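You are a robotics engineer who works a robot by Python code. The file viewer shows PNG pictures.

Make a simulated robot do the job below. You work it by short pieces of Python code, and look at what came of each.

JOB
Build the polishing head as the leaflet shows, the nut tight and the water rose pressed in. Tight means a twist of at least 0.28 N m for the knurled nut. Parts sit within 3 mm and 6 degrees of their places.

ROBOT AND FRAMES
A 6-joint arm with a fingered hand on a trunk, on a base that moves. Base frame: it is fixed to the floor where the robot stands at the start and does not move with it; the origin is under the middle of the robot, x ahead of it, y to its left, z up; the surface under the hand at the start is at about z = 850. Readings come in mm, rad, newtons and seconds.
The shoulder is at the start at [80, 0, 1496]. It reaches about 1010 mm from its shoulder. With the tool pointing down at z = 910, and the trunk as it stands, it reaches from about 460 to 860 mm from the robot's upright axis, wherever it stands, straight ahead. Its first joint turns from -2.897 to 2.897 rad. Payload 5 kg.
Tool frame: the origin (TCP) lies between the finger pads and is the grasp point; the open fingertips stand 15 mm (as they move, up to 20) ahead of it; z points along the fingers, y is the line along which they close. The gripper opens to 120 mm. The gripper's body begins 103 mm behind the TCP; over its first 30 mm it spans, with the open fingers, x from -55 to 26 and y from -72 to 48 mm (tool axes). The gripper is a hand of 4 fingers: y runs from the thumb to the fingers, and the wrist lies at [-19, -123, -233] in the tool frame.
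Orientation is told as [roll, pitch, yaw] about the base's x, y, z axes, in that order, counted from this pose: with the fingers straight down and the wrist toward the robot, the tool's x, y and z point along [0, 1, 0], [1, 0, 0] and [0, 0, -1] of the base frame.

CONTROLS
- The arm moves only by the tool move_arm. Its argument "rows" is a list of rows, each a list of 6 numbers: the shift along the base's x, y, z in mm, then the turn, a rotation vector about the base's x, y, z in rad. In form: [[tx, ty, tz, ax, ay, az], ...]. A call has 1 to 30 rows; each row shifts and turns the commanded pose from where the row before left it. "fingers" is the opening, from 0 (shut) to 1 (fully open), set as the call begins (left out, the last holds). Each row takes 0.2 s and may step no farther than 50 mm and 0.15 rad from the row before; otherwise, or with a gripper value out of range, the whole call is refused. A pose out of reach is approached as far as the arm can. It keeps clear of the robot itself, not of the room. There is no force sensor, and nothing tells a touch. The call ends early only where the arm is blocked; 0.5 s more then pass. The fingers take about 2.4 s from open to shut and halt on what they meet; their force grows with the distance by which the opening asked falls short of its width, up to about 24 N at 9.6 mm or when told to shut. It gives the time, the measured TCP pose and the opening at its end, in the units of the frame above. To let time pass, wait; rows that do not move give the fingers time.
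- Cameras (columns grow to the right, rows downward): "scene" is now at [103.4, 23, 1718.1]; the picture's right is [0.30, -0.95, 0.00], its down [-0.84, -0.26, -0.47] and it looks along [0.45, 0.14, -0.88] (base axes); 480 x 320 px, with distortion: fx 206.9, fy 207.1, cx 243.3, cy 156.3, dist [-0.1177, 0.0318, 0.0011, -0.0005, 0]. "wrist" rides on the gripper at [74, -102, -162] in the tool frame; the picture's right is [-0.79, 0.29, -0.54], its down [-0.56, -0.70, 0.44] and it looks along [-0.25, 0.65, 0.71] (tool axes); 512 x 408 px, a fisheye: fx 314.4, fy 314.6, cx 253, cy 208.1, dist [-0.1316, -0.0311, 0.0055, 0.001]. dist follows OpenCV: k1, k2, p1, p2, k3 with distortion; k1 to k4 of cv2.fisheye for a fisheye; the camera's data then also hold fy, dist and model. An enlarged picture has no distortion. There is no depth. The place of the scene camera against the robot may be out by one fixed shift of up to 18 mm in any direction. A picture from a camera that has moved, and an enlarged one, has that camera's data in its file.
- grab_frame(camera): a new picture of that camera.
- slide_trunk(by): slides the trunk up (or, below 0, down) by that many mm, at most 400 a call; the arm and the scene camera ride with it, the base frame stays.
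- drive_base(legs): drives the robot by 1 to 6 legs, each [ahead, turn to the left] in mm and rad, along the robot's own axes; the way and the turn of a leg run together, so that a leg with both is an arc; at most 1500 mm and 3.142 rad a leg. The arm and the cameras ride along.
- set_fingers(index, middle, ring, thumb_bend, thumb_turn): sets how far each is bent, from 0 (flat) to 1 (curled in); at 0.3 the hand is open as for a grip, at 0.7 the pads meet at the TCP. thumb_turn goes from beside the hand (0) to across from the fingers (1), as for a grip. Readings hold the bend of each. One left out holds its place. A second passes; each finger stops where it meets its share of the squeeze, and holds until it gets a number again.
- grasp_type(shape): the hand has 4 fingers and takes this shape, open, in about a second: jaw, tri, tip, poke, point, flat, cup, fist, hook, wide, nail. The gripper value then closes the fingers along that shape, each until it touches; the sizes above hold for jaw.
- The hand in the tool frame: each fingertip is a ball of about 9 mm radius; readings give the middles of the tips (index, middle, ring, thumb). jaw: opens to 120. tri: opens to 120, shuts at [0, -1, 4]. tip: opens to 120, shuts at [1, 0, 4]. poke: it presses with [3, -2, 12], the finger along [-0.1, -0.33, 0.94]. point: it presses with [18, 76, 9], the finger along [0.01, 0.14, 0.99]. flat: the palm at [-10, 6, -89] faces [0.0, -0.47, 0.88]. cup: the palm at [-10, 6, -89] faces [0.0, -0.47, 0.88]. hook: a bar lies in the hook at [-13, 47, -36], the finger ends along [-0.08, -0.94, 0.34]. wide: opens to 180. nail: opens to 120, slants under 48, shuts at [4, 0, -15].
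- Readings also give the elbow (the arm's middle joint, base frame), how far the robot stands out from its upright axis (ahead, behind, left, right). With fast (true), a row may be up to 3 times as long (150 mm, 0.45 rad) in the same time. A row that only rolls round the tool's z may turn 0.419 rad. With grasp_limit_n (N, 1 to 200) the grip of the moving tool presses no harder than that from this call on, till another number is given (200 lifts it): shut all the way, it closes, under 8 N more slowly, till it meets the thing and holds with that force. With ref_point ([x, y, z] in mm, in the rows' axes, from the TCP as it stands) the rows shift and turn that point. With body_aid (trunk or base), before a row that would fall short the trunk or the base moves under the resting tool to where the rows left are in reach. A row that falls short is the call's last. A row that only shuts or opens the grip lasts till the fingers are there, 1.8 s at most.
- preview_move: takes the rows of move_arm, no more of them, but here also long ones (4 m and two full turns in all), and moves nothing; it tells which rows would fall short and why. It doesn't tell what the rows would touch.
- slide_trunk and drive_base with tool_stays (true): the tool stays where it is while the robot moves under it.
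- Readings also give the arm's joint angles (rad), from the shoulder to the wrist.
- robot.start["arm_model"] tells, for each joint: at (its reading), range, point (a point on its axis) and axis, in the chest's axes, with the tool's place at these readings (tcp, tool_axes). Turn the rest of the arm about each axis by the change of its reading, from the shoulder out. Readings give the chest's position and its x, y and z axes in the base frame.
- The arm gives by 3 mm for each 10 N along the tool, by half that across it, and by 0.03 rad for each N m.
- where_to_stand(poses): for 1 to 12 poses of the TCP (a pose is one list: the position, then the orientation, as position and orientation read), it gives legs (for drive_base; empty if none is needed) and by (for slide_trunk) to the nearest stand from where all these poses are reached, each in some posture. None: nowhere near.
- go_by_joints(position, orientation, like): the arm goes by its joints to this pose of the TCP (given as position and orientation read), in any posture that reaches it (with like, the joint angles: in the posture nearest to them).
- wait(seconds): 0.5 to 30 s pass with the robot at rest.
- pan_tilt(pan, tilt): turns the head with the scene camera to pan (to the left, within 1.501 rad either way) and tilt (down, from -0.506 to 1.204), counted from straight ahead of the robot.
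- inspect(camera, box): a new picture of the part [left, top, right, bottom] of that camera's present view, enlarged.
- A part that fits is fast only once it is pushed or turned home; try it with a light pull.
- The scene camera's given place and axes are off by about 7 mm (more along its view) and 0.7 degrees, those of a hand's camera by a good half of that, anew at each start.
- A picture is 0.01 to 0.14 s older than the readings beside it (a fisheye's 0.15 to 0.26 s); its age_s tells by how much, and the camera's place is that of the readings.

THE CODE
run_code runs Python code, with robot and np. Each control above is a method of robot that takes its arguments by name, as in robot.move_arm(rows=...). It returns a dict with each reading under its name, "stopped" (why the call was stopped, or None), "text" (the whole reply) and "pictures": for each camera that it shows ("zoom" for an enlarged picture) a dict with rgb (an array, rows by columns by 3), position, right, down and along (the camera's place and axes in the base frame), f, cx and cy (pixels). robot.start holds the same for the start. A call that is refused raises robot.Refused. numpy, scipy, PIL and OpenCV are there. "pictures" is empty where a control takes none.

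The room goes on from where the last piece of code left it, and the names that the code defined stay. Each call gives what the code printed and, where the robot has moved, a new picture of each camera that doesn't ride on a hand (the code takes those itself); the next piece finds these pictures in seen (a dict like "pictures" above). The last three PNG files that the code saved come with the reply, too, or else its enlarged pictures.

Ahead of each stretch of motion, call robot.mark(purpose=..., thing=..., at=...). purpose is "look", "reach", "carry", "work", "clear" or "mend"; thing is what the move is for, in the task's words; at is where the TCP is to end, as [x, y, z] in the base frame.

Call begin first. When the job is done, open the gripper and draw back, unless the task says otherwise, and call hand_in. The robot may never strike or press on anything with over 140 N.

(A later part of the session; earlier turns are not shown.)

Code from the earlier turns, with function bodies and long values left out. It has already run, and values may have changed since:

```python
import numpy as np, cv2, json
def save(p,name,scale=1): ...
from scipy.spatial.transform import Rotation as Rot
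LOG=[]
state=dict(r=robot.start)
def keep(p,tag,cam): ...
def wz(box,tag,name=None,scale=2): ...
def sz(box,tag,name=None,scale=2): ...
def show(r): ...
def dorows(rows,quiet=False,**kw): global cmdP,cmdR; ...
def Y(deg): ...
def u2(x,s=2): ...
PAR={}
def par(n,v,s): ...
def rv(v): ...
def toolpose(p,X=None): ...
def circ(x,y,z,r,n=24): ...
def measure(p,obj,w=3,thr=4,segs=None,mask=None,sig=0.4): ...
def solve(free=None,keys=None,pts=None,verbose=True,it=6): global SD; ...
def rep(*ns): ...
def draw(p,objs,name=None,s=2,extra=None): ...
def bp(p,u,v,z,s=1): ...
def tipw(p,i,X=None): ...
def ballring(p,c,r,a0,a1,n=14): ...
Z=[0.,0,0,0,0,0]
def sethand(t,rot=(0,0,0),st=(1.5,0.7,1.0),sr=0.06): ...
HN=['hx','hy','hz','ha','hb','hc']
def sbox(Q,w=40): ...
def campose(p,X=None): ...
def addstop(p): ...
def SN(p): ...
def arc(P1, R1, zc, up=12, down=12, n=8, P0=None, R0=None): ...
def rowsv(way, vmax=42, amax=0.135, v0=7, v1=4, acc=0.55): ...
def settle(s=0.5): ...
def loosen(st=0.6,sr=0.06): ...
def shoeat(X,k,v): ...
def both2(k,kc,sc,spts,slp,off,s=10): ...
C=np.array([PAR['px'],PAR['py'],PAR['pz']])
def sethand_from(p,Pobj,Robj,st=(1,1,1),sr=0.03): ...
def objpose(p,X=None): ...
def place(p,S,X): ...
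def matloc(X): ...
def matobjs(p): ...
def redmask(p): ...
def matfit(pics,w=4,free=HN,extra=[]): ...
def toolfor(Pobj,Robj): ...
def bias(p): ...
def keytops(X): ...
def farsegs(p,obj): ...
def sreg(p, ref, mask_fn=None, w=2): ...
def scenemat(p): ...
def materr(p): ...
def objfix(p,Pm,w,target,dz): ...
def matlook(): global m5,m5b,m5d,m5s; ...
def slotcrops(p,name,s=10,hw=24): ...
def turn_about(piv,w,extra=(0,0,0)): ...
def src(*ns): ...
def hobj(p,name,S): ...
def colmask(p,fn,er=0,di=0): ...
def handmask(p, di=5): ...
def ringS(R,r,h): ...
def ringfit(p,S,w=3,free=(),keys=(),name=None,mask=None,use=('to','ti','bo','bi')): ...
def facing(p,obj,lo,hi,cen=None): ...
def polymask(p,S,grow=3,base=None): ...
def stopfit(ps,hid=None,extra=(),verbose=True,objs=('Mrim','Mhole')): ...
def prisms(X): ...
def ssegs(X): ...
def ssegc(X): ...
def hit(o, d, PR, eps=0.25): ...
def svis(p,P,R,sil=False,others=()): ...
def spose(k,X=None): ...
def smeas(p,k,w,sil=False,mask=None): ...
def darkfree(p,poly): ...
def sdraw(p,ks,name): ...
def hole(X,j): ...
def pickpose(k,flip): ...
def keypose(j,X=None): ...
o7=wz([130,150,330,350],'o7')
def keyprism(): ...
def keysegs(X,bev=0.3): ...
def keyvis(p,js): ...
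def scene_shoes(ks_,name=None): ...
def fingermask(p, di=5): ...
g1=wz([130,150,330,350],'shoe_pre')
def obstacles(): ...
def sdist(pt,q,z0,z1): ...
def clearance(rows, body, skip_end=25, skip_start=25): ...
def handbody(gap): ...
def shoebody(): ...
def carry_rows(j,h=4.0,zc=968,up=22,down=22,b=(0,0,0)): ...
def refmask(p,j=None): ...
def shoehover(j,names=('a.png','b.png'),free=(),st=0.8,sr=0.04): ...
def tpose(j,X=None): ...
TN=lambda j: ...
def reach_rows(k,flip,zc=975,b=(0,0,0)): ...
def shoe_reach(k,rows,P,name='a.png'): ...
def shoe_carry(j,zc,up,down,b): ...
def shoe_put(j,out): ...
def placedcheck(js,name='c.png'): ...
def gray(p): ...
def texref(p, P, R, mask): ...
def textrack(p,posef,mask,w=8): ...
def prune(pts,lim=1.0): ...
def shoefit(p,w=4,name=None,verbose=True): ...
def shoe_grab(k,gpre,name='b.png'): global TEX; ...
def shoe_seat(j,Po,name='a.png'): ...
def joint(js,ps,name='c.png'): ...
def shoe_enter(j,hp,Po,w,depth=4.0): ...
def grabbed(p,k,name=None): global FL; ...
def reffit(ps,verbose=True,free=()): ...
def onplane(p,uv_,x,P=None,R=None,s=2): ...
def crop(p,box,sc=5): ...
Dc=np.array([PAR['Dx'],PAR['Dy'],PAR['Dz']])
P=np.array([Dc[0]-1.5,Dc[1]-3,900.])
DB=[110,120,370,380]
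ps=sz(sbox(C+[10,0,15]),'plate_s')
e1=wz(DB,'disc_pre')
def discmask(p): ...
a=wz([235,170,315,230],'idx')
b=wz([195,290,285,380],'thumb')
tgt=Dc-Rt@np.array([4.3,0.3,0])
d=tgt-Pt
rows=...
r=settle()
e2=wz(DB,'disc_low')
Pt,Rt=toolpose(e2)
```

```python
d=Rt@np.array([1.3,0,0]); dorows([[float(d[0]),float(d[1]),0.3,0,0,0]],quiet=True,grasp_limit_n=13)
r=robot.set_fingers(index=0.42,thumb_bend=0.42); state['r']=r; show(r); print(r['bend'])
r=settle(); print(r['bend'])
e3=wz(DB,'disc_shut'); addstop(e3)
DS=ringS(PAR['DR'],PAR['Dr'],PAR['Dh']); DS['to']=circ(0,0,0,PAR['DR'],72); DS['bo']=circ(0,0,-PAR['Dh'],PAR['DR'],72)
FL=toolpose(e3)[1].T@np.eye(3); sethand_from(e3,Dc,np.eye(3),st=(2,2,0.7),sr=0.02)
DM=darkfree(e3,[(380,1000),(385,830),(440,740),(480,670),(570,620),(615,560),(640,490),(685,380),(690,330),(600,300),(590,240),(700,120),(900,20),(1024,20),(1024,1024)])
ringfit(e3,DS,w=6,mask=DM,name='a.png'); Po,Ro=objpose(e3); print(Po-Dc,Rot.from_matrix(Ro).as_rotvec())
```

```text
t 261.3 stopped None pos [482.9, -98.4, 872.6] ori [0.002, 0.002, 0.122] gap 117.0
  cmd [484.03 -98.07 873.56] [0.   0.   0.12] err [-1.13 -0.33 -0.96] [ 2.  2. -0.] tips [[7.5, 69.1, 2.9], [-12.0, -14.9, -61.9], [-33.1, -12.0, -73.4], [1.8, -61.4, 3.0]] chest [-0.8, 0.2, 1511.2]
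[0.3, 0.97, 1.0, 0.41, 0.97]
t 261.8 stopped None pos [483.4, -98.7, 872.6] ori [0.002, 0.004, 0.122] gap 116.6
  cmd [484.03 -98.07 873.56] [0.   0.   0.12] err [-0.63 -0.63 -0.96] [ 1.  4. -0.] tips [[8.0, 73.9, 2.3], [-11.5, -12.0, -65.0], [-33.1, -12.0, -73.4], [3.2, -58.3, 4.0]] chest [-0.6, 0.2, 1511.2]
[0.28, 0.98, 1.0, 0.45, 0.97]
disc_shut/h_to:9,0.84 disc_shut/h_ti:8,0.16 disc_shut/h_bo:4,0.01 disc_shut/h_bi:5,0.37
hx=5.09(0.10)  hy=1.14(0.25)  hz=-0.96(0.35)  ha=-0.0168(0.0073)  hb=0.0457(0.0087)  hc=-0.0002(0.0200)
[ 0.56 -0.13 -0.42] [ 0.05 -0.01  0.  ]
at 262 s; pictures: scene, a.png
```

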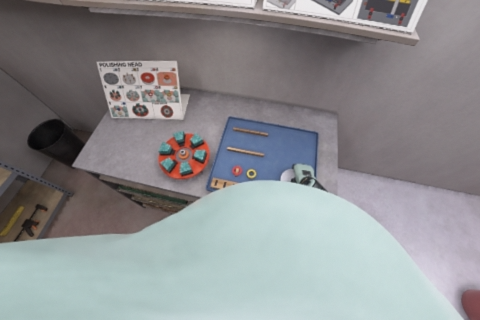

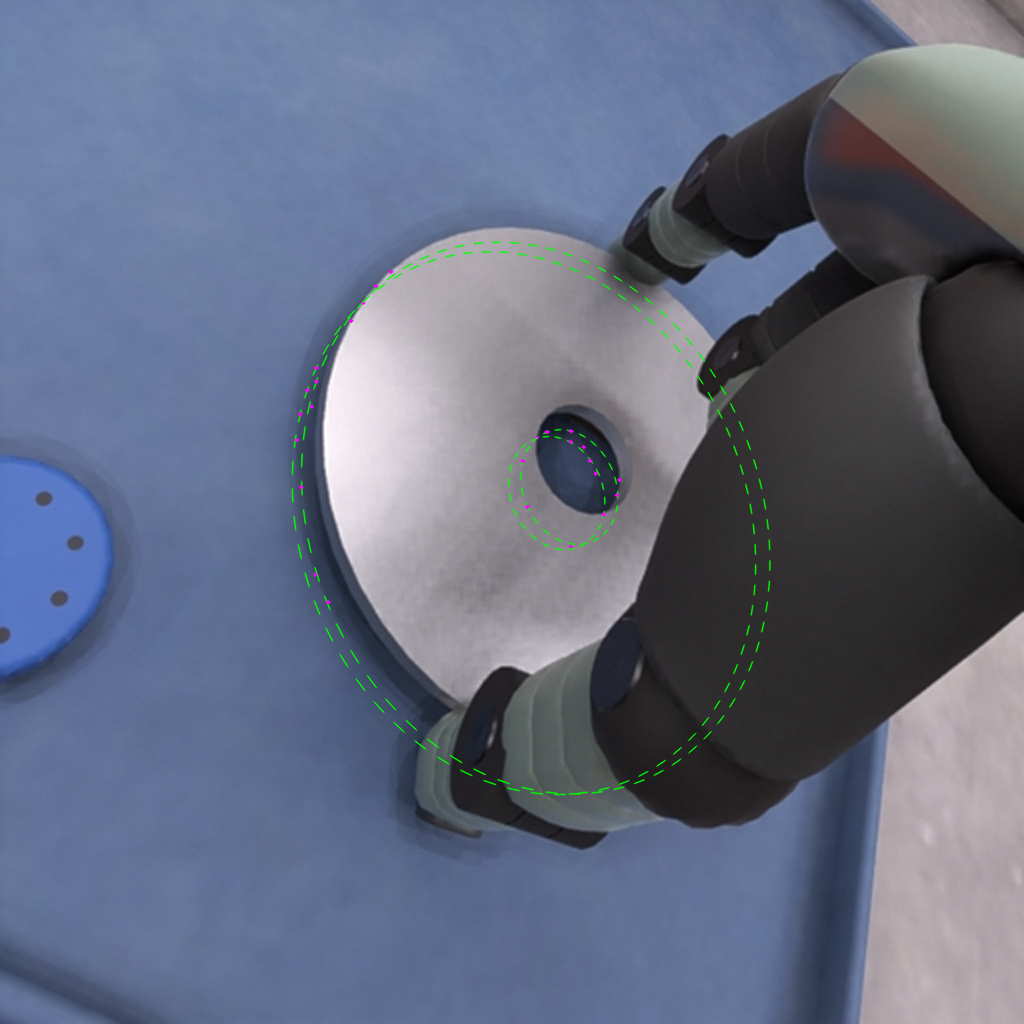

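```python
rr=robot.inspect(camera='wrist',box=[float(v) for v in DB]); print({k:rr.get(k) for k in ('time','fingertips','bend','position')}); print(rr['text'][:600])
e4=keep(rr['pictures']['zoom'],'disc_shut2','wrist')
DM=darkfree(e3,[(380,1000),(400,760),(450,690),(490,650),(570,630),(615,590),(640,500),(685,380),(690,300),(640,295),(600,250),(610,200),(700,120),(900,20),(1024,20),(1024,1024)])
def discinit(p,uv_):
    Q=bp(p,*uv_,objpose(p)[0][2],2); P,R=toolpose(p); t=R.T@(Q-P); sethand(t,[PAR['ha']*0,PAR['hb']*0,0],st=(2,2,1.5),sr=0.1)
addstop(e4); discinit(e4,(586,459)); ringfit(e4,DS,w=8,mask=DM,use=('to','ti')); loosen(2,0.1); ringfit(e4,DS,w=3,mask=DM,name='a.png'); Po,Ro=objpose(e4); print(Po-Dc,Rot.from_matrix(Ro).as_rotvec())
```

```text
{'time': None, 'fingertips': None, 'bend': None, 'position': None}
1.45 times; it has an f, cx and cy of its own
disc_shut2/h_to:32,0.06 disc_shut2/h_ti:23,0.08
hx=4.26(0.08)  hy=8.92(0.18)  hz=-1.41(0.26)  ha=0.0009(0.0033)  hb=-0.0014(0.0035)  hc=-0.0016(0.0993)
disc_shut2/h_to:32,0.07 disc_shut2/h_ti:23,0.09 disc_shut2/h_bo:11,0.04 disc_shut2/h_bi:8,0.10
hx=4.27(0.07)  hy=8.90(0.14)  hz=-1.41(0.22)  ha=0.0017(0.0031)  hb=0.0001(0.0029)  hc=-0.0016(0.1000)
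[8.37 0.01 0.  ] [-0.  0.  0.]
at 262 s; pictures: a.png
```

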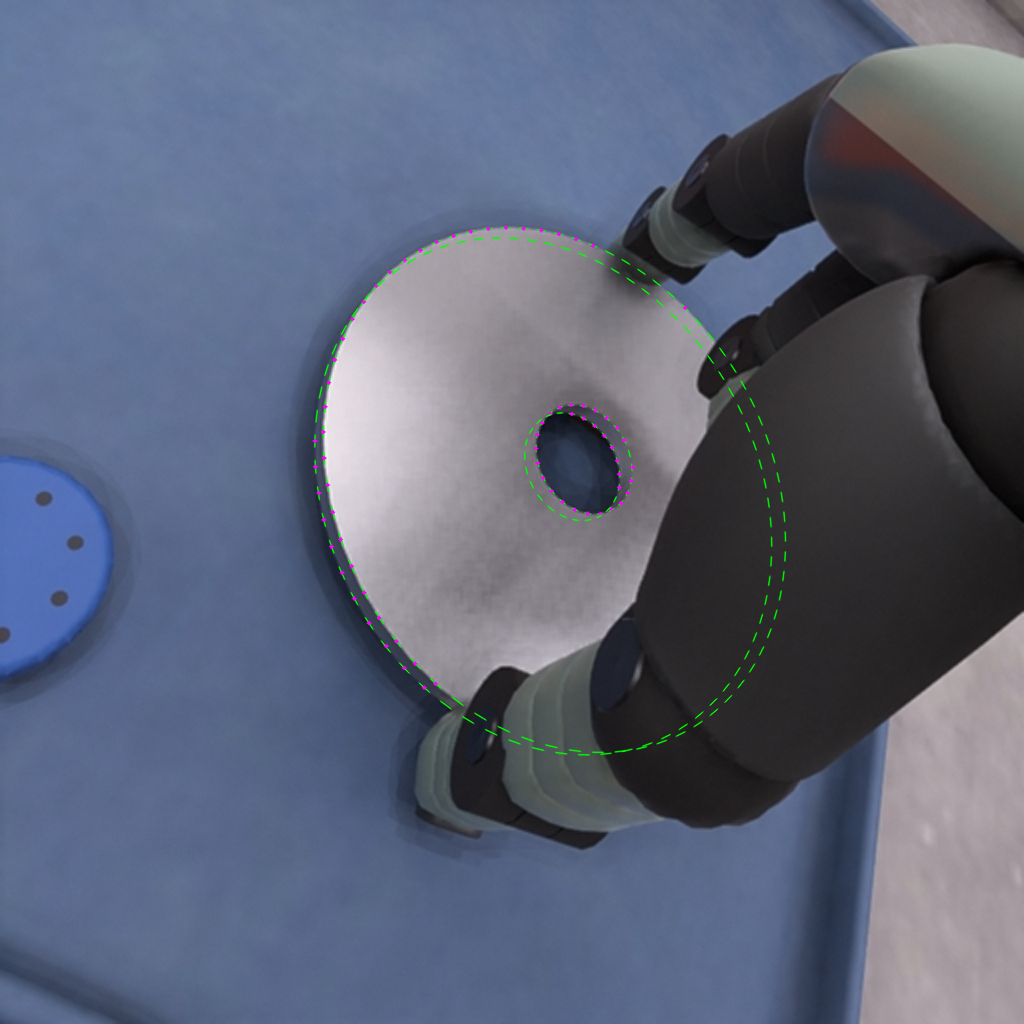

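```python
robot.mark(purpose='carry',thing='clamp disc',at=[451.0,421.0,897.0])
h0=np.array([PAR[n] for n in HN])
dorows([[0,0,2,0,0,0],[0,0,3,0,0,0],[0,0,3,0,0,0]],quiet=True); r=settle(); print(r['bend'])
e5=wz(DB,'disc_lift'); addstop(e5); loosen(3,0.15); ringfit(e5,DS,w=8,mask=DM,use=('to','ti')); loosen(2,0.1); ringfit(e5,DS,w=3,mask=DM,name='a.png'); Po,Ro=objpose(e5); print(Po-Dc,Rot.from_matrix(Ro).as_rotvec(),np.array([PAR[n] for n in HN])-h0)
```

```text
t 263.4 stopped None pos [484.5, -97.9, 882.3] ori [0.002, -0.005, 0.12] gap 103.8
  cmd [484.03 -98.07 881.56] [0.   0.   0.12] err [0.47 0.17 0.74] [ 3. -5. -2.] tips [[7.7, 63.9, 3.8], [-11.8, -8.6, -68.1], [-33.1, -12.0, -73.4], [3.3, -55.0, 3.0]] chest [-0.7, 0.3, 1511.2]
[0.34, 1.0, 1.0, 0.4, 0.97]
disc_lift/h_to:14,1.20 disc_lift/h_ti:6,0.55
hx=4.70(0.79)  hy=10.03(1.29)  hz=3.17(1.85)  ha=0.0403(0.0069)  hb=0.0626(0.0110)  hc=-0.1476(0.0904)
disc_lift/h_to:27,0.30 disc_lift/h_ti:7,0.71 disc_lift/h_bo:8,0.38 disc_lift/h_bi:2,1.01
hx=4.81(0.54)  hy=10.54(0.84)  hz=2.72(1.26)  ha=0.0669(0.0038)  hb=0.0477(0.0038)  hc=-0.0647(0.0597)
[10.16  2.06  6.33] [0.04 0.06 0.06] [ 0.54  1.63  4.13  0.07  0.05 -0.06]
at 263 s; pictures: scene, a.png
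```

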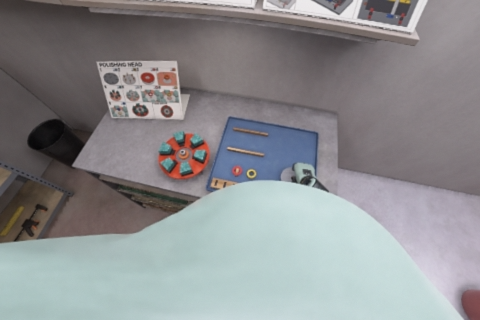

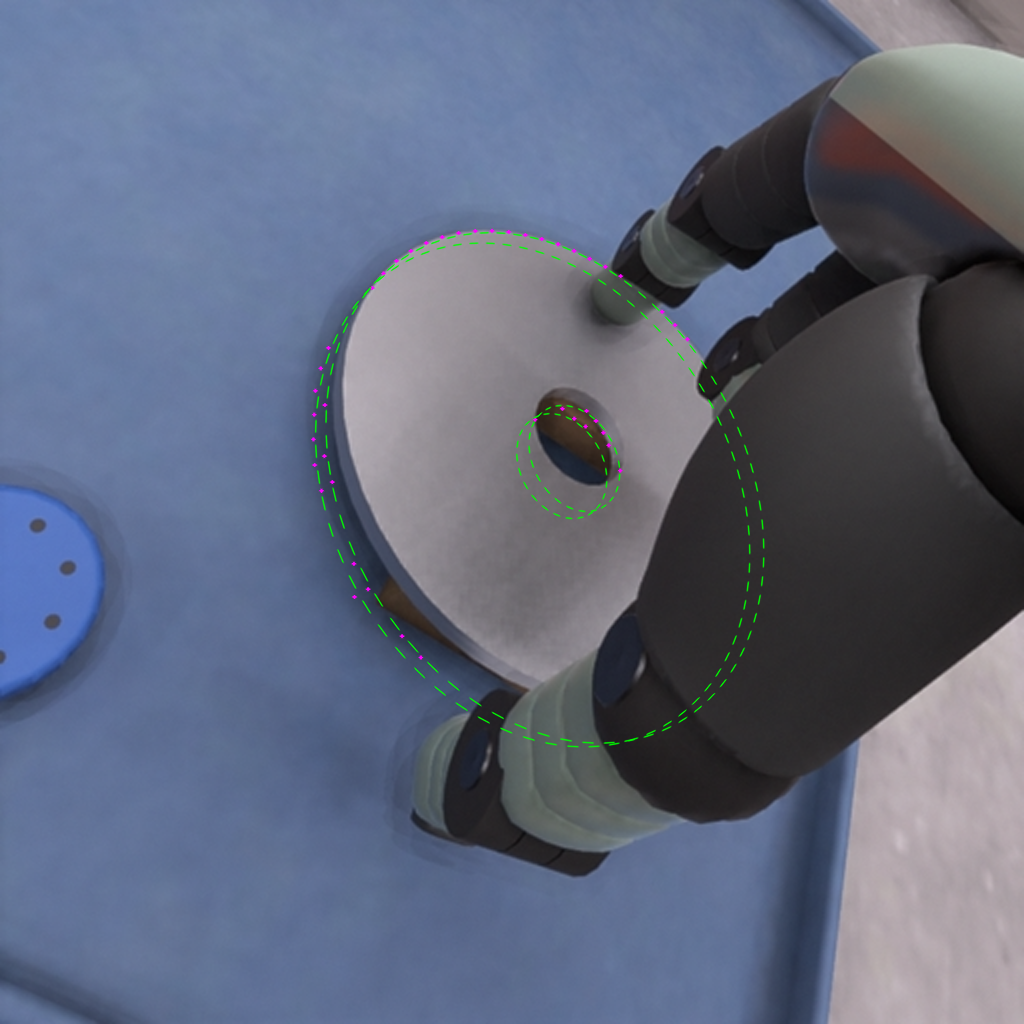

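```python
e6=wz([150,170,310,330],'disc_tilt'); save(e6,'b.png',2); e6s=sz(sbox(Dc+[30,0,20],30),'disc_tilt_s','c.png')
outer=[(487,231),(400,260),(345,360),(355,470),(410,570),(470,640),(520,675),(570,245),(700,360)]
inner=[(563,388),(537,415),(560,465),(595,485),(622,445),(600,402)]
from scipy.optimize import least_squares
def rays(p,pts):
    cp,Rc,k=campose(p); return cp,[Rc@np.array([(u2(q,2)[0]-p['cx'])/p['f'],(u2(q,2)[1]-p['cy'])/p['f'],1]) for q in pts]
cp,ro=rays(e5,outer); _,ri=rays(e5,inner)
def f(x):
    n=rv([x[3],x[4],0])[:,2]; out=[]
    for rs,R_ in ((ro,59.0),(ri,12.6)):
        for d in rs: Q=cp+d*((x[:3]-cp)@n)/(d@n); out.append(np.linalg.norm(Q-x[:3])-R_)
    return out
s=least_squares(f,np.r_[Dc+[18,0,2],0,0.15]); print(s.x,np.round(s.fun,1))
sethand_from(e5,s.x[:3],rv([s.x[3],s.x[4],0]),st=(2,2,2),sr=0.05); ringfit(e5,DS,w=3,mask=DM,name='a.png'); Po,Ro=objpose(e5); print(Po,Po-Dc,Rot.from_matrix(Ro).as_rotvec(),Ro[:,2])
print('index',tipw(e5,0),'thumb',tipw(e5,3),'in disc frame',Ro.T@(tipw(e5,0)-Po),Ro.T@(tipw(e5,3)-Po))
```

```text
[502.12 -91.16 877.     0.01   0.13] [-0.9 -0.5  0.4  0.7 -0.4  0.3  0.4  0.8 -0.7 -0.1 -0.  -1.1 -0.2 -0.1  0.5]
disc_lift/h_to:37,0.09 disc_lift/h_ti:24,0.09 disc_lift/h_bo:14,0.06 disc_lift/h_bi:8,0.12
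hx=3.88(0.08)  hy=19.24(0.18)  hz=6.76(0.25)  ha=0.1307(0.0024)  hb=0.0035(0.0040)  hc=-0.0024(0.0499)
[502.63 -91.06 876.39] [18.93  2.21  2.34] [-0.01  0.12  0.  ] [0.12 0.01 0.99]
index [546.49 -81.9  879.62] thumb [ 428.99 -100.61  879.72] in disc frame [43.15  9.04  8.6 ] [-73.51  -9.44  -5.69]
at 263 s; pictures: b.png, c.png, a.png
```

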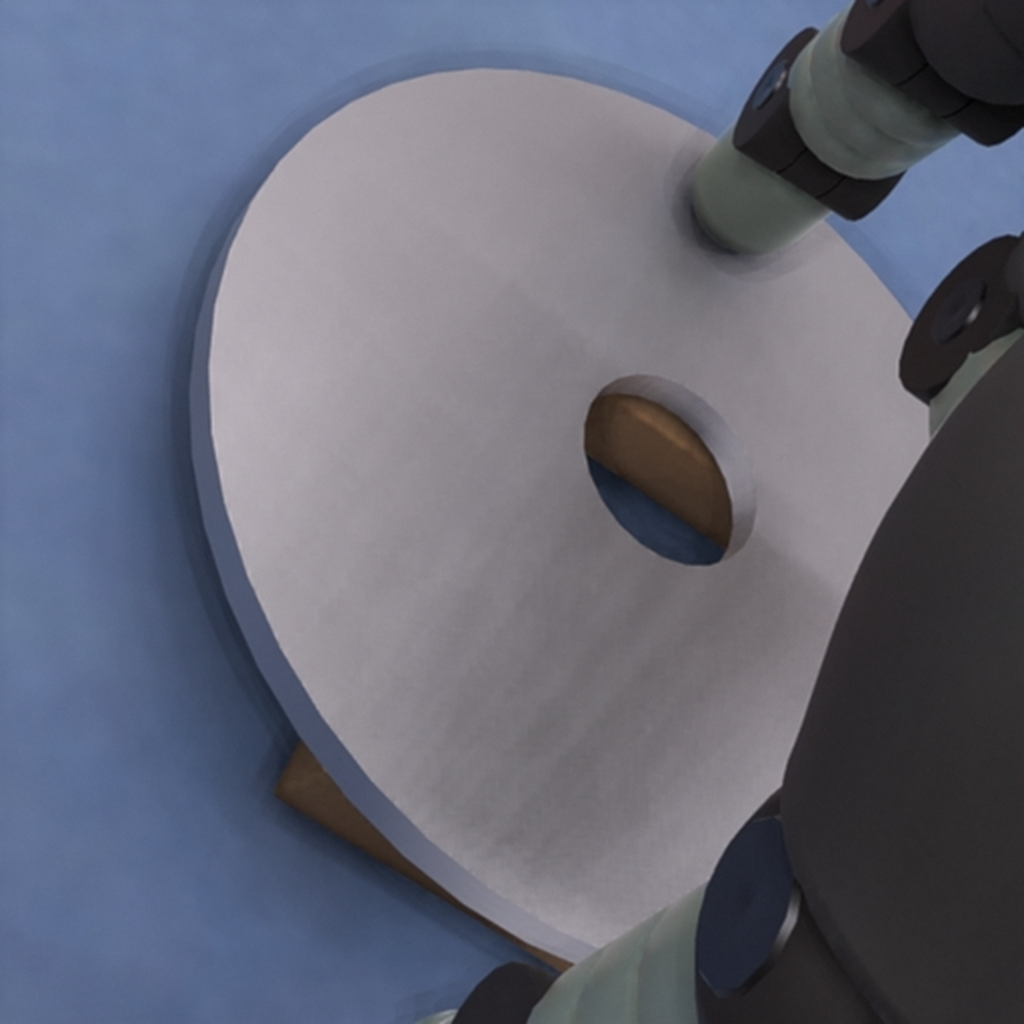

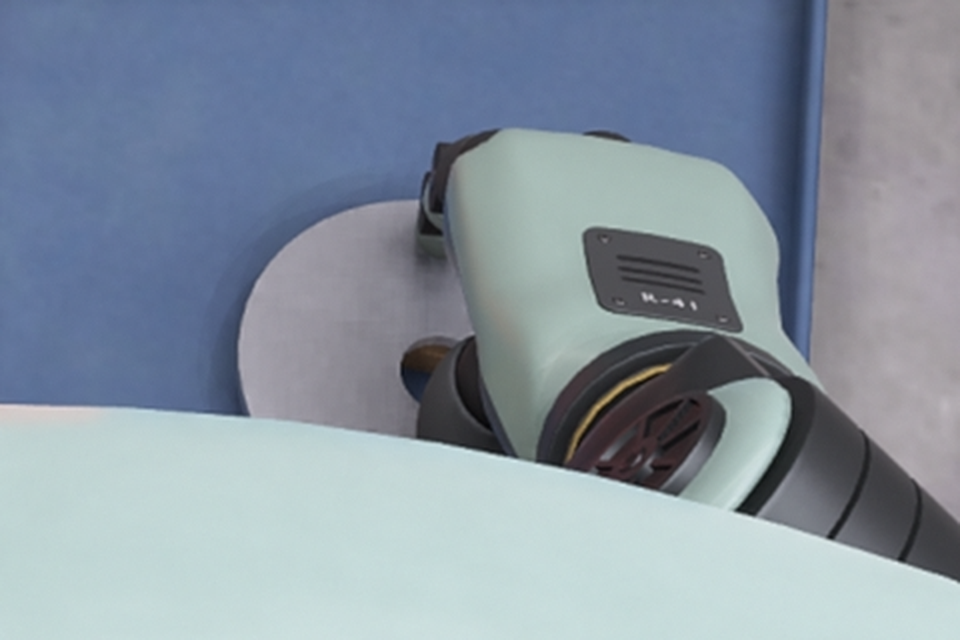

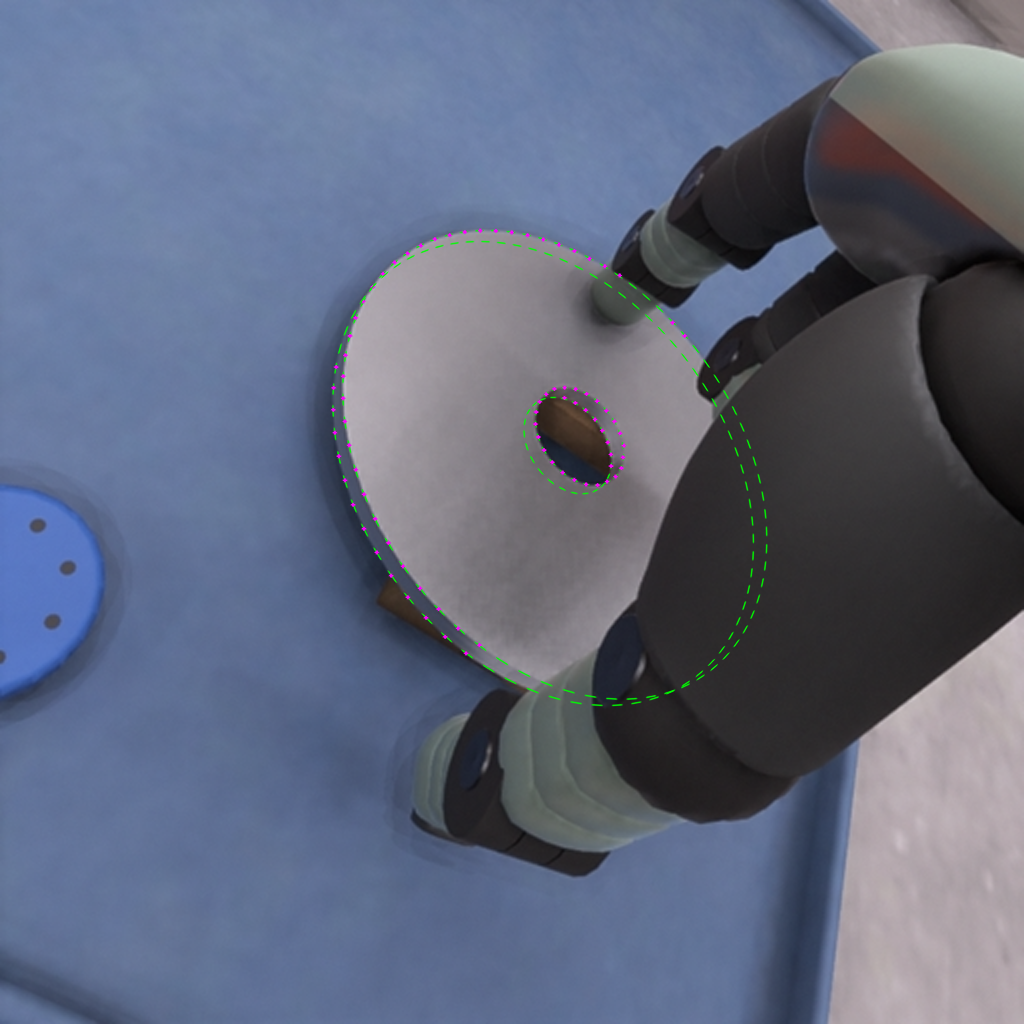

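```python
gl=[p for p in LOG if p['tag']=='shoe_pre']
data=[('y76',a,(470,235),(9.3,76.1,1.1)),('y64',e6,(770,88),(7.7,63.9,3.8)),('y42',g1,(675,215),(11,42.0,4.8)),('y41',gl[1],(707,60),(11,41,4.8)),('y34',o7,(661,240),(11.4,34.5,4.3))]
for xo in (8,9,10,11,12):
    out=[]
    for nm,p,q,t in data:
        Pt,Rt=toolpose(p); D_=onplane(p,q,t[0]+xo,Pt,Rt); v=np.array(t)-D_; out.append('%s DIP(%.0f,%.0f) L%.1f a%.0f'%(nm,D_[1],D_[2],np.hypot(v[1],v[2]),np.degrees(np.arctan2(v[1],v[2]))))
    print(xo,' | '.join(out))
data=[('y-75',b,(330,698),(0,-74.8,0)),('y-58',e3,(481,738),(2,-58.3,3.5)),('y-55',e5,(476,757),(2,-55,3)),('y-42',g1,(541,850),(0,-42,3)),('y-35',o7,(551,803),(0,-35.4,2.9))]
for xo in (9,10,11,12,13,14):
    out=[]
    for nm,p,q,t in data:
        Pt,Rt=toolpose(p); D_=onplane(p,q,t[0]+xo,Pt,Rt); v=np.array(t)-D_; out.append('%s IP(%.0f,%.0f) L%.1f a%.0f'%(nm,D_[1],D_[2],np.hypot(v[1],v[2]),np.degrees(np.arctan2(-v[1],v[2]))))
    print(xo,' | '.join(out))
```

```text
8 y76 DIP(71,-10) L12.4 a22 | y64 DIP(68,-8) L12.3 a-20 | y42 DIP(56,-4) L16.5 a-56 | y41 DIP(55,-5) L16.5 a-55 | y34 DIP(49,-4) L17.1 a-61
9 y76 DIP(68,-13) L16.2 a29 | y64 DIP(65,-10) L14.3 a-5 | y42 DIP(53,-7) L16.2 a-42 | y41 DIP(52,-7) L16.3 a-41 | y34 DIP(47,-7) L16.5 a-48
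10 y76 DIP(65,-16) L20.1 a33 | y64 DIP(62,-13) L17.0 a6 | y42 DIP(50,-10) L16.9 a-28 | y41 DIP(49,-10) L17.0 a-27 | y34 DIP(44,-10) L16.9 a-34
11 y76 DIP(62,-19) L24.1 a35 | y64 DIP(59,-16) L20.1 a13 | y42 DIP(47,-13) L18.5 a-16 | y41 DIP(46,-13) L18.7 a-15 | y34 DIP(41,-13) L18.2 a-21
12 y76 DIP(59,-21) L28.1 a37 | y64 DIP(56,-18) L23.5 a19 | y42 DIP(44,-16) L20.8 a-6 | y41 DIP(43,-16) L21.0 a-5 | y34 DIP(38,-16) L20.2 a-11
9 y-75 IP(-67,-16) L17.8 a27 | y-58 IP(-58,-16) L19.7 a2 | y-55 IP(-61,-17) L20.8 a-16 | y-42 IP(-51,-17) L22.4 a-25 | y-35 IP(-46,-16) L21.1 a-29
10 y-75 IP(-67,-18) L19.6 a22 | y-58 IP(-58,-19) L22.0 a-0 | y-55 IP(-61,-19) L23.2 a-16 | y-42 IP(-52,-20) L24.8 a-24 | y-35 IP(-46,-18) L23.5 a-28
11 y-75 IP(-68,-20) L21.5 a19 | y-58 IP(-59,-21) L24.4 a-2 | y-55 IP(-62,-22) L25.6 a-16 | y-42 IP(-53,-22) L27.1 a-24 | y-35 IP(-47,-20) L25.9 a-27
12 y-75 IP(-68,-23) L23.5 a16 | y-58 IP(-60,-23) L26.7 a-3 | y-55 IP(-63,-24) L28.0 a-16 | y-42 IP(-54,-24) L29.5 a-23 | y-35 IP(-48,-22) L28.3 a-27
13 y-75 IP(-69,-25) L25.6 a13 | y-58 IP(-61,-25) L29.1 a-4 | y-55 IP(-63,-26) L30.4 a-16 | y-42 IP(-54,-26) L31.8 a-23 | y-35 IP(-49,-25) L30.7 a-26
14 y-75 IP(-69,-27) L27.7 a11 | y-58 IP(-61,-28) L31.5 a-5 | y-55 IP(-64,-28) L32.8 a-16 | y-42 IP(-55,-29) L34.2 a-23 | y-35 IP(-50,-27) L33.1 a-26
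at 263 s; pictures: none, as the robot has not moved
```

```python
robot.mark(purpose='mend',thing='clamp disc',at=[500.0,-92.0,873.6])
dorows([[0,0,2,0,0,0],[0,0,2.5,0,0,0],[0,0,2.5,0,0,0],[0,0,4,0,0,0],[6,1.5,6,0,0,0],[8,2,3,0,0,0]],quiet=True)
r=robot.grasp_type(shape='tip'); state['r']=r; show(r); print(r['bend'])
r=robot.set_fingers(index=0.255,thumb_bend=0.255); state['r']=r; show(r); print(r['bend'])
e7=wz(DB,'disc_pre2'); addstop(e7); draw(e7,[circ(502.6,-91.1,874.06,59,48),circ(502.6,-91.1,874.06,12.6)],'a.png',2)
```

```text
t 265.9 stopped None pos [498.6, -93.7, 900.5] ori [0.004, 0.005, 0.122] gap 110.3
  cmd [498.03 -94.57 901.56] [0.   0.   0.12] err [ 0.57  0.87 -1.06] [ 3.  5. -0.] tips [[0.3, 64.3, 4.8], [-11.4, -5.0, -57.4], [-33.6, -8.7, -66.7], [0.0, -68.7, 2.6]] chest [-0.6, 0.2, 1511.2]
[0.32, 0.94, 0.96, 0.34, 0.97]
t 267.5 stopped None pos [498.6, -93.7, 900.5] ori [0.004, 0.005, 0.122] gap 127.0
  cmd [498.03 -94.57 901.56] [0.   0.   0.12] err [ 0.57  0.87 -1.06] [ 3.  5. -0.] tips [[7.6, 66.4, 4.0], [-10.8, -4.7, -55.1], [-33.6, -8.7, -66.7], [-0.3, -75.6, 1.1]] chest [-0.6, 0.2, 1511.2]
[0.31, 0.93, 0.95, 0.33, 0.97]
at 267 s; pictures: scene, a.png
```

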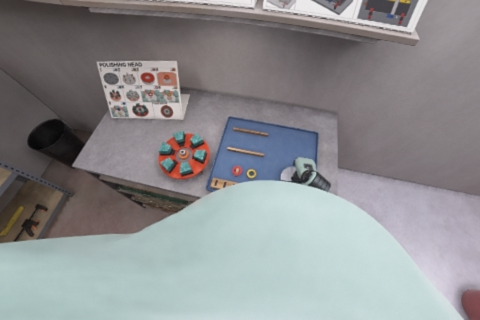

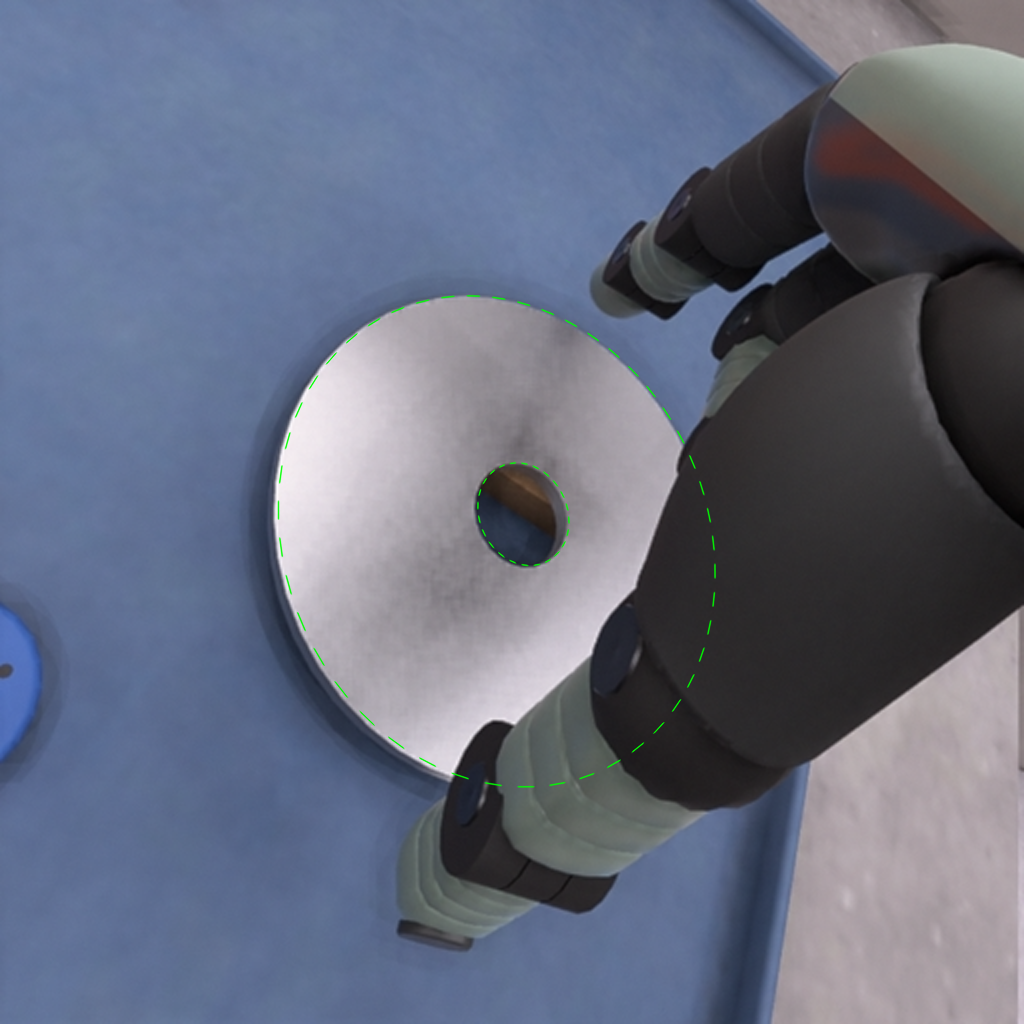

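```python
r=settle(); print(r['bend'])
e7=wz(DB,'disc_pre2'); addstop(e7)
par('Dx',502.6,3); par('Dy',-91.1,3)
for w in (5,2):
    measure(e7,'Dto',w=w,mask=discmask(e7),segs=facing(e7,'Dto',-1,0.3)); measure(e7,'Dti',w=w); solve(['Dx','Dy']+SN(e7)[2:3],[(e7['i'],'Dto'),(e7['i'],'Dti')],[],verbose=w<3)
Dc=np.array([PAR['Dx'],PAR['Dy'],PAR['Dz']]); Pt,Rt=toolpose(e7); print(Dc,'disc in tool',Rt.T@(Dc-Pt))
draw(e7,['Dto','Dti',ballring(e7,tipw(e7,0),9,0,360,24),ballring(e7,tipw(e7,3),9,0,360,24)],'a.png',2)
```

```text
t 268.0 stopped None pos [498.6, -93.7, 900.5] ori [0.004, 0.005, 0.122] gap 130.5
  cmd [498.03 -94.57 901.56] [0.   0.   0.12] err [ 0.57  0.87 -1.06] [ 3.  5. -0.] tips [[8.4, 70.1, 3.0], [-10.8, -4.7, -55.1], [-33.6, -8.7, -66.7], [0.1, -73.4, 0.9]] chest [-0.6, 0.2, 1511.2]
[0.28, 0.93, 0.95, 0.3, 0.97]
disc_pre2/Dto:15,0.08 disc_pre2/Dti:24,0.08
[501.72 -90.57 874.06] disc in tool [ 2.68  4.62 26.88]
at 268 s; pictures: scene, a.png
```

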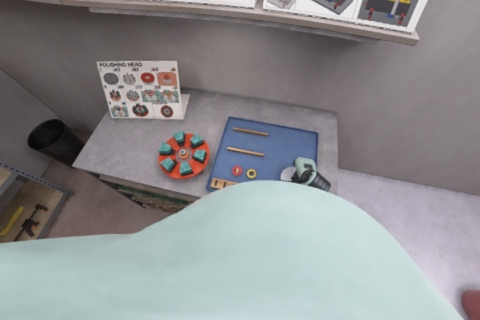

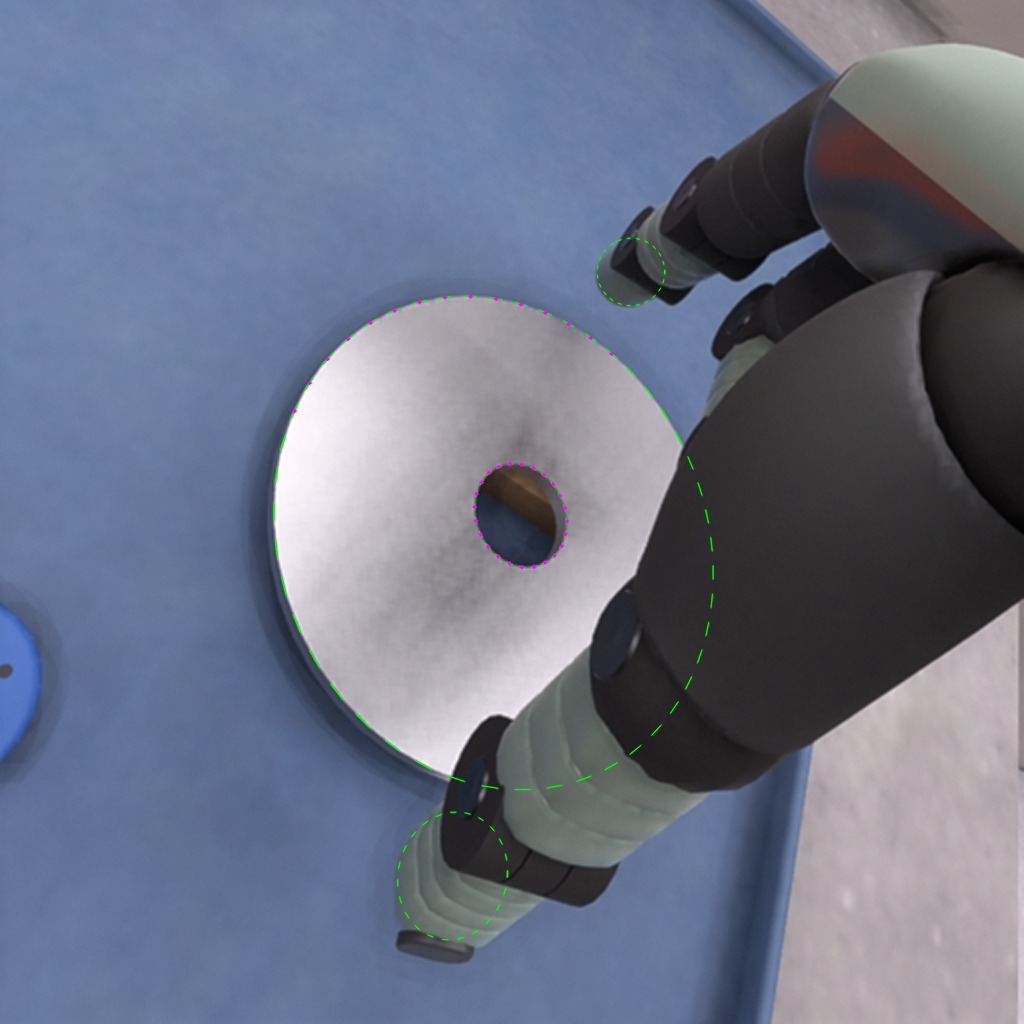

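```python
tgt=Dc-Rt@np.array([0.3,-0.6,0]); tgt[2]=873.5; d=tgt-Pt; print(d)
robot.mark(purpose='mend',thing='clamp disc',at=[float(v) for v in tgt])
rows=[[d[0]*0.3,d[1]*0.3,-1.5,0,0,0],[d[0]*0.4,d[1]*0.4,-3,0,0,0],[d[0]*0.3,d[1]*0.3,-4.5,0,0,0]]+[[0,0,(d[2]+9)*f,0,0,0] for f in (0.28,0.28,0.26,0.18)]
dorows([[float(v) for v in w] for w in rows],quiet=True); r=settle(); print(r['bend'])
e8=wz(DB,'disc_low2')
for w in (4,2):
    measure(e8,'Dto',w=w,mask=discmask(e8),segs=facing(e8,'Dto',-1,0.3)); measure(e8,'Dti',w=w); solve(SN(e8),[(e8['i'],'Dto'),(e8['i'],'Dti')],[],verbose=w<3)
Pt,Rt=toolpose(e8); print('disc in tool',Rt.T@(Dc-Pt)); draw(e8,['Dto','Dti'],'a.png',2)
```

```text
[  4.78   3.07 -27.45]
t 270.3 stopped None pos [503.2, -91.3, 873.7] ori [0.004, 0.005, 0.122] gap 136.6
  cmd [502.81 -91.51 874.12] [0.   0.   0.12] err [ 0.39  0.21 -0.42] [ 3.  5. -0.] tips [[8.7, 76.0, 0.6], [-10.8, -4.7, -55.1], [-33.6, -8.7, -66.7], [0.3, -74.5, 0.5]] chest [-0.6, 0.2, 1511.2]
[0.25, 0.93, 0.95, 0.25, 0.97]
disc_low2/Dto:12,0.06 disc_low2/Dti:23,0.11
disc in tool [ 0.18 -1.1  -0.58]
at 270 s; pictures: scene, a.png
```

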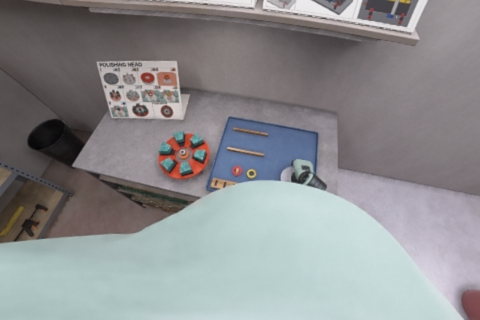

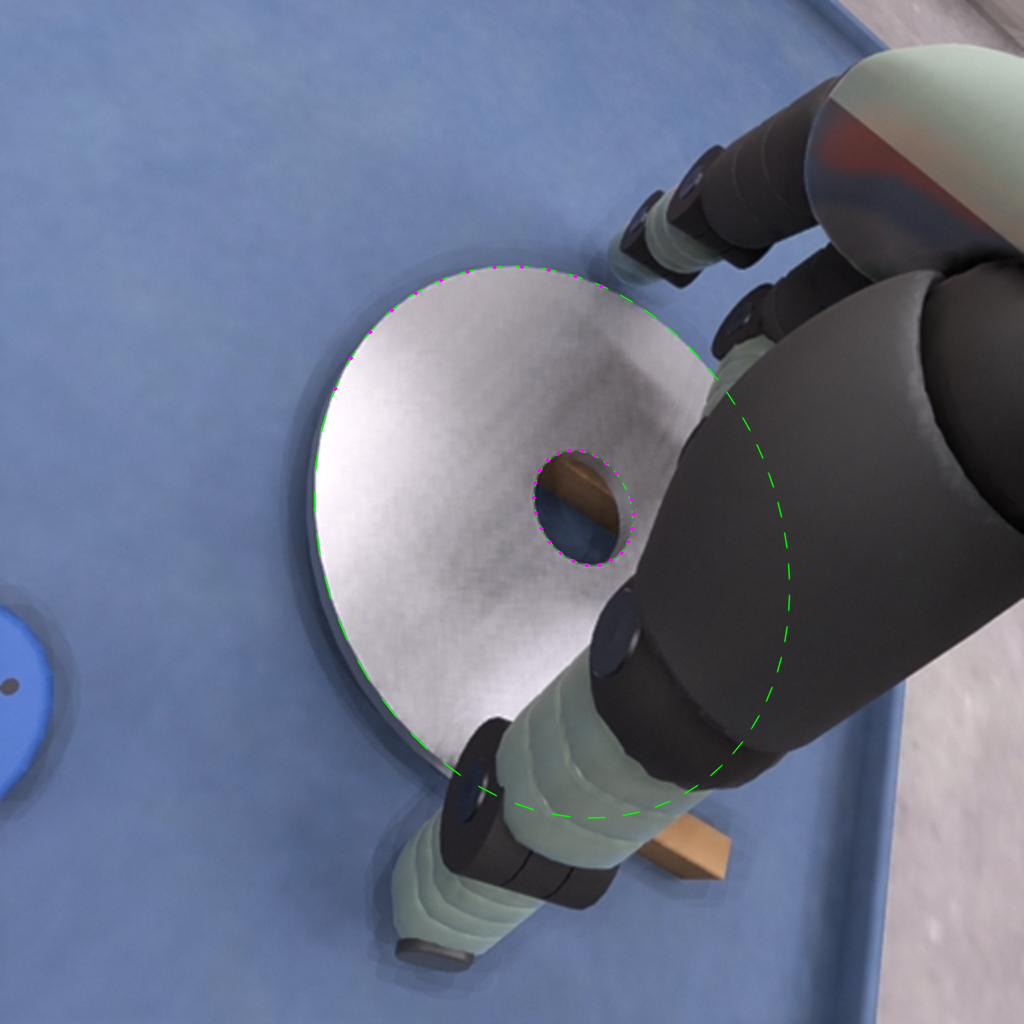

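```python
r=robot.grasp_type(shape='tip'); state['r']=r; show(r); print(r['bend'])
r=dorows([Z,Z],fingers=0.0,grasp_limit_n=12); r=settle(); print(r['bend'],r['shape'])
e9=wz(DB,'disc_shut3'); addstop(e9)
DM=darkfree(e9,[(380,1000),(385,820),(440,740),(480,685),(570,630),(615,570),(640,500),(690,390),(690,345),(600,330),(590,260),(610,210),(700,120),(900,20),(1024,20),(1024,1024)])
FL=toolpose(e9)[1].T@np.eye(3); sethand_from(e9,Dc,np.eye(3),st=(2,2,0.7),sr=0.03)
ringfit(e9,DS,w=7,mask=DM,use=('to','ti')); ringfit(e9,DS,w=3,mask=DM,name='a.png'); Po,Ro=objpose(e9); print(Po-Dc,Rot.from_matrix(Ro).as_rotvec())
save(wz([235,185,315,245],'idx2'),'b.png',2)
```

```text
t 271.2 stopped None pos [503.4, -91.1, 873.9] ori [0.004, 0.003, 0.122] gap 111.6
  cmd [502.81 -91.51 874.12] [0.   0.   0.12] err [ 0.59  0.41 -0.22] [ 4.  3. -0.] tips [[0.0, 67.4, 4.2], [-10.8, -4.7, -55.1], [-33.6, -8.7, -66.7], [-0.3, -70.2, 2.2]] chest [-0.5, 0.3, 1511.2]
[0.3, 0.93, 0.95, 0.34, 0.98]
t 272.6 stopped None pos [503.2, -90.8, 874.3] ori [0.003, 0.007, 0.123] gap 112.5
  cmd [502.81 -91.51 874.12] [0.   0.   0.12] err [0.39 0.71 0.18] [2. 7. 1.] tips [[0.7, 65.3, 4.2], [-11.3, -5.2, -63.4], [-32.2, -7.2, -73.2], [-0.2, -68.0, 2.3]] chest [-0.5, 0.4, 1511.2]
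t 273.1 stopped None pos [503.1, -90.8, 874.3] ori [0.003, 0.007, 0.123] gap 112.5
  cmd [502.81 -91.51 874.12] [0.   0.   0.12] err [0.29 0.71 0.18] [2. 7. 1.] tips [[0.7, 65.3, 4.2], [-11.0, -4.8, -67.8], [-32.6, -6.3, -76.9], [-0.2, -68.0, 2.3]] chest [-0.6, 0.3, 1511.2]
[0.32, 1.0, 1.0, 0.32, 0.97] tip
disc_shut3/h_to:31,0.05 disc_shut3/h_ti:23,0.12
hx=0.26(0.08)  hy=-0.67(0.14)  hz=0.27(0.22)  ha=0.0022(0.0037)  hb=-0.0010(0.0037)  hc=-0.0000(0.0300)
disc_shut3/h_to:31,0.06 disc_shut3/h_ti:23,0.12 disc_shut3/h_bo:10,0.09 disc_shut3/h_bi:7,0.15
hx=0.24(0.07)  hy=-0.61(0.13)  hz=0.33(0.21)  ha=0.0015(0.0035)  hb=-0.0013(0.0031)  hc=-0.0000(0.0300)
[ 0.6  -0.38 -0.13] [-0.  0.  0.]
at 273 s; pictures: scene, a.png, b.png
```

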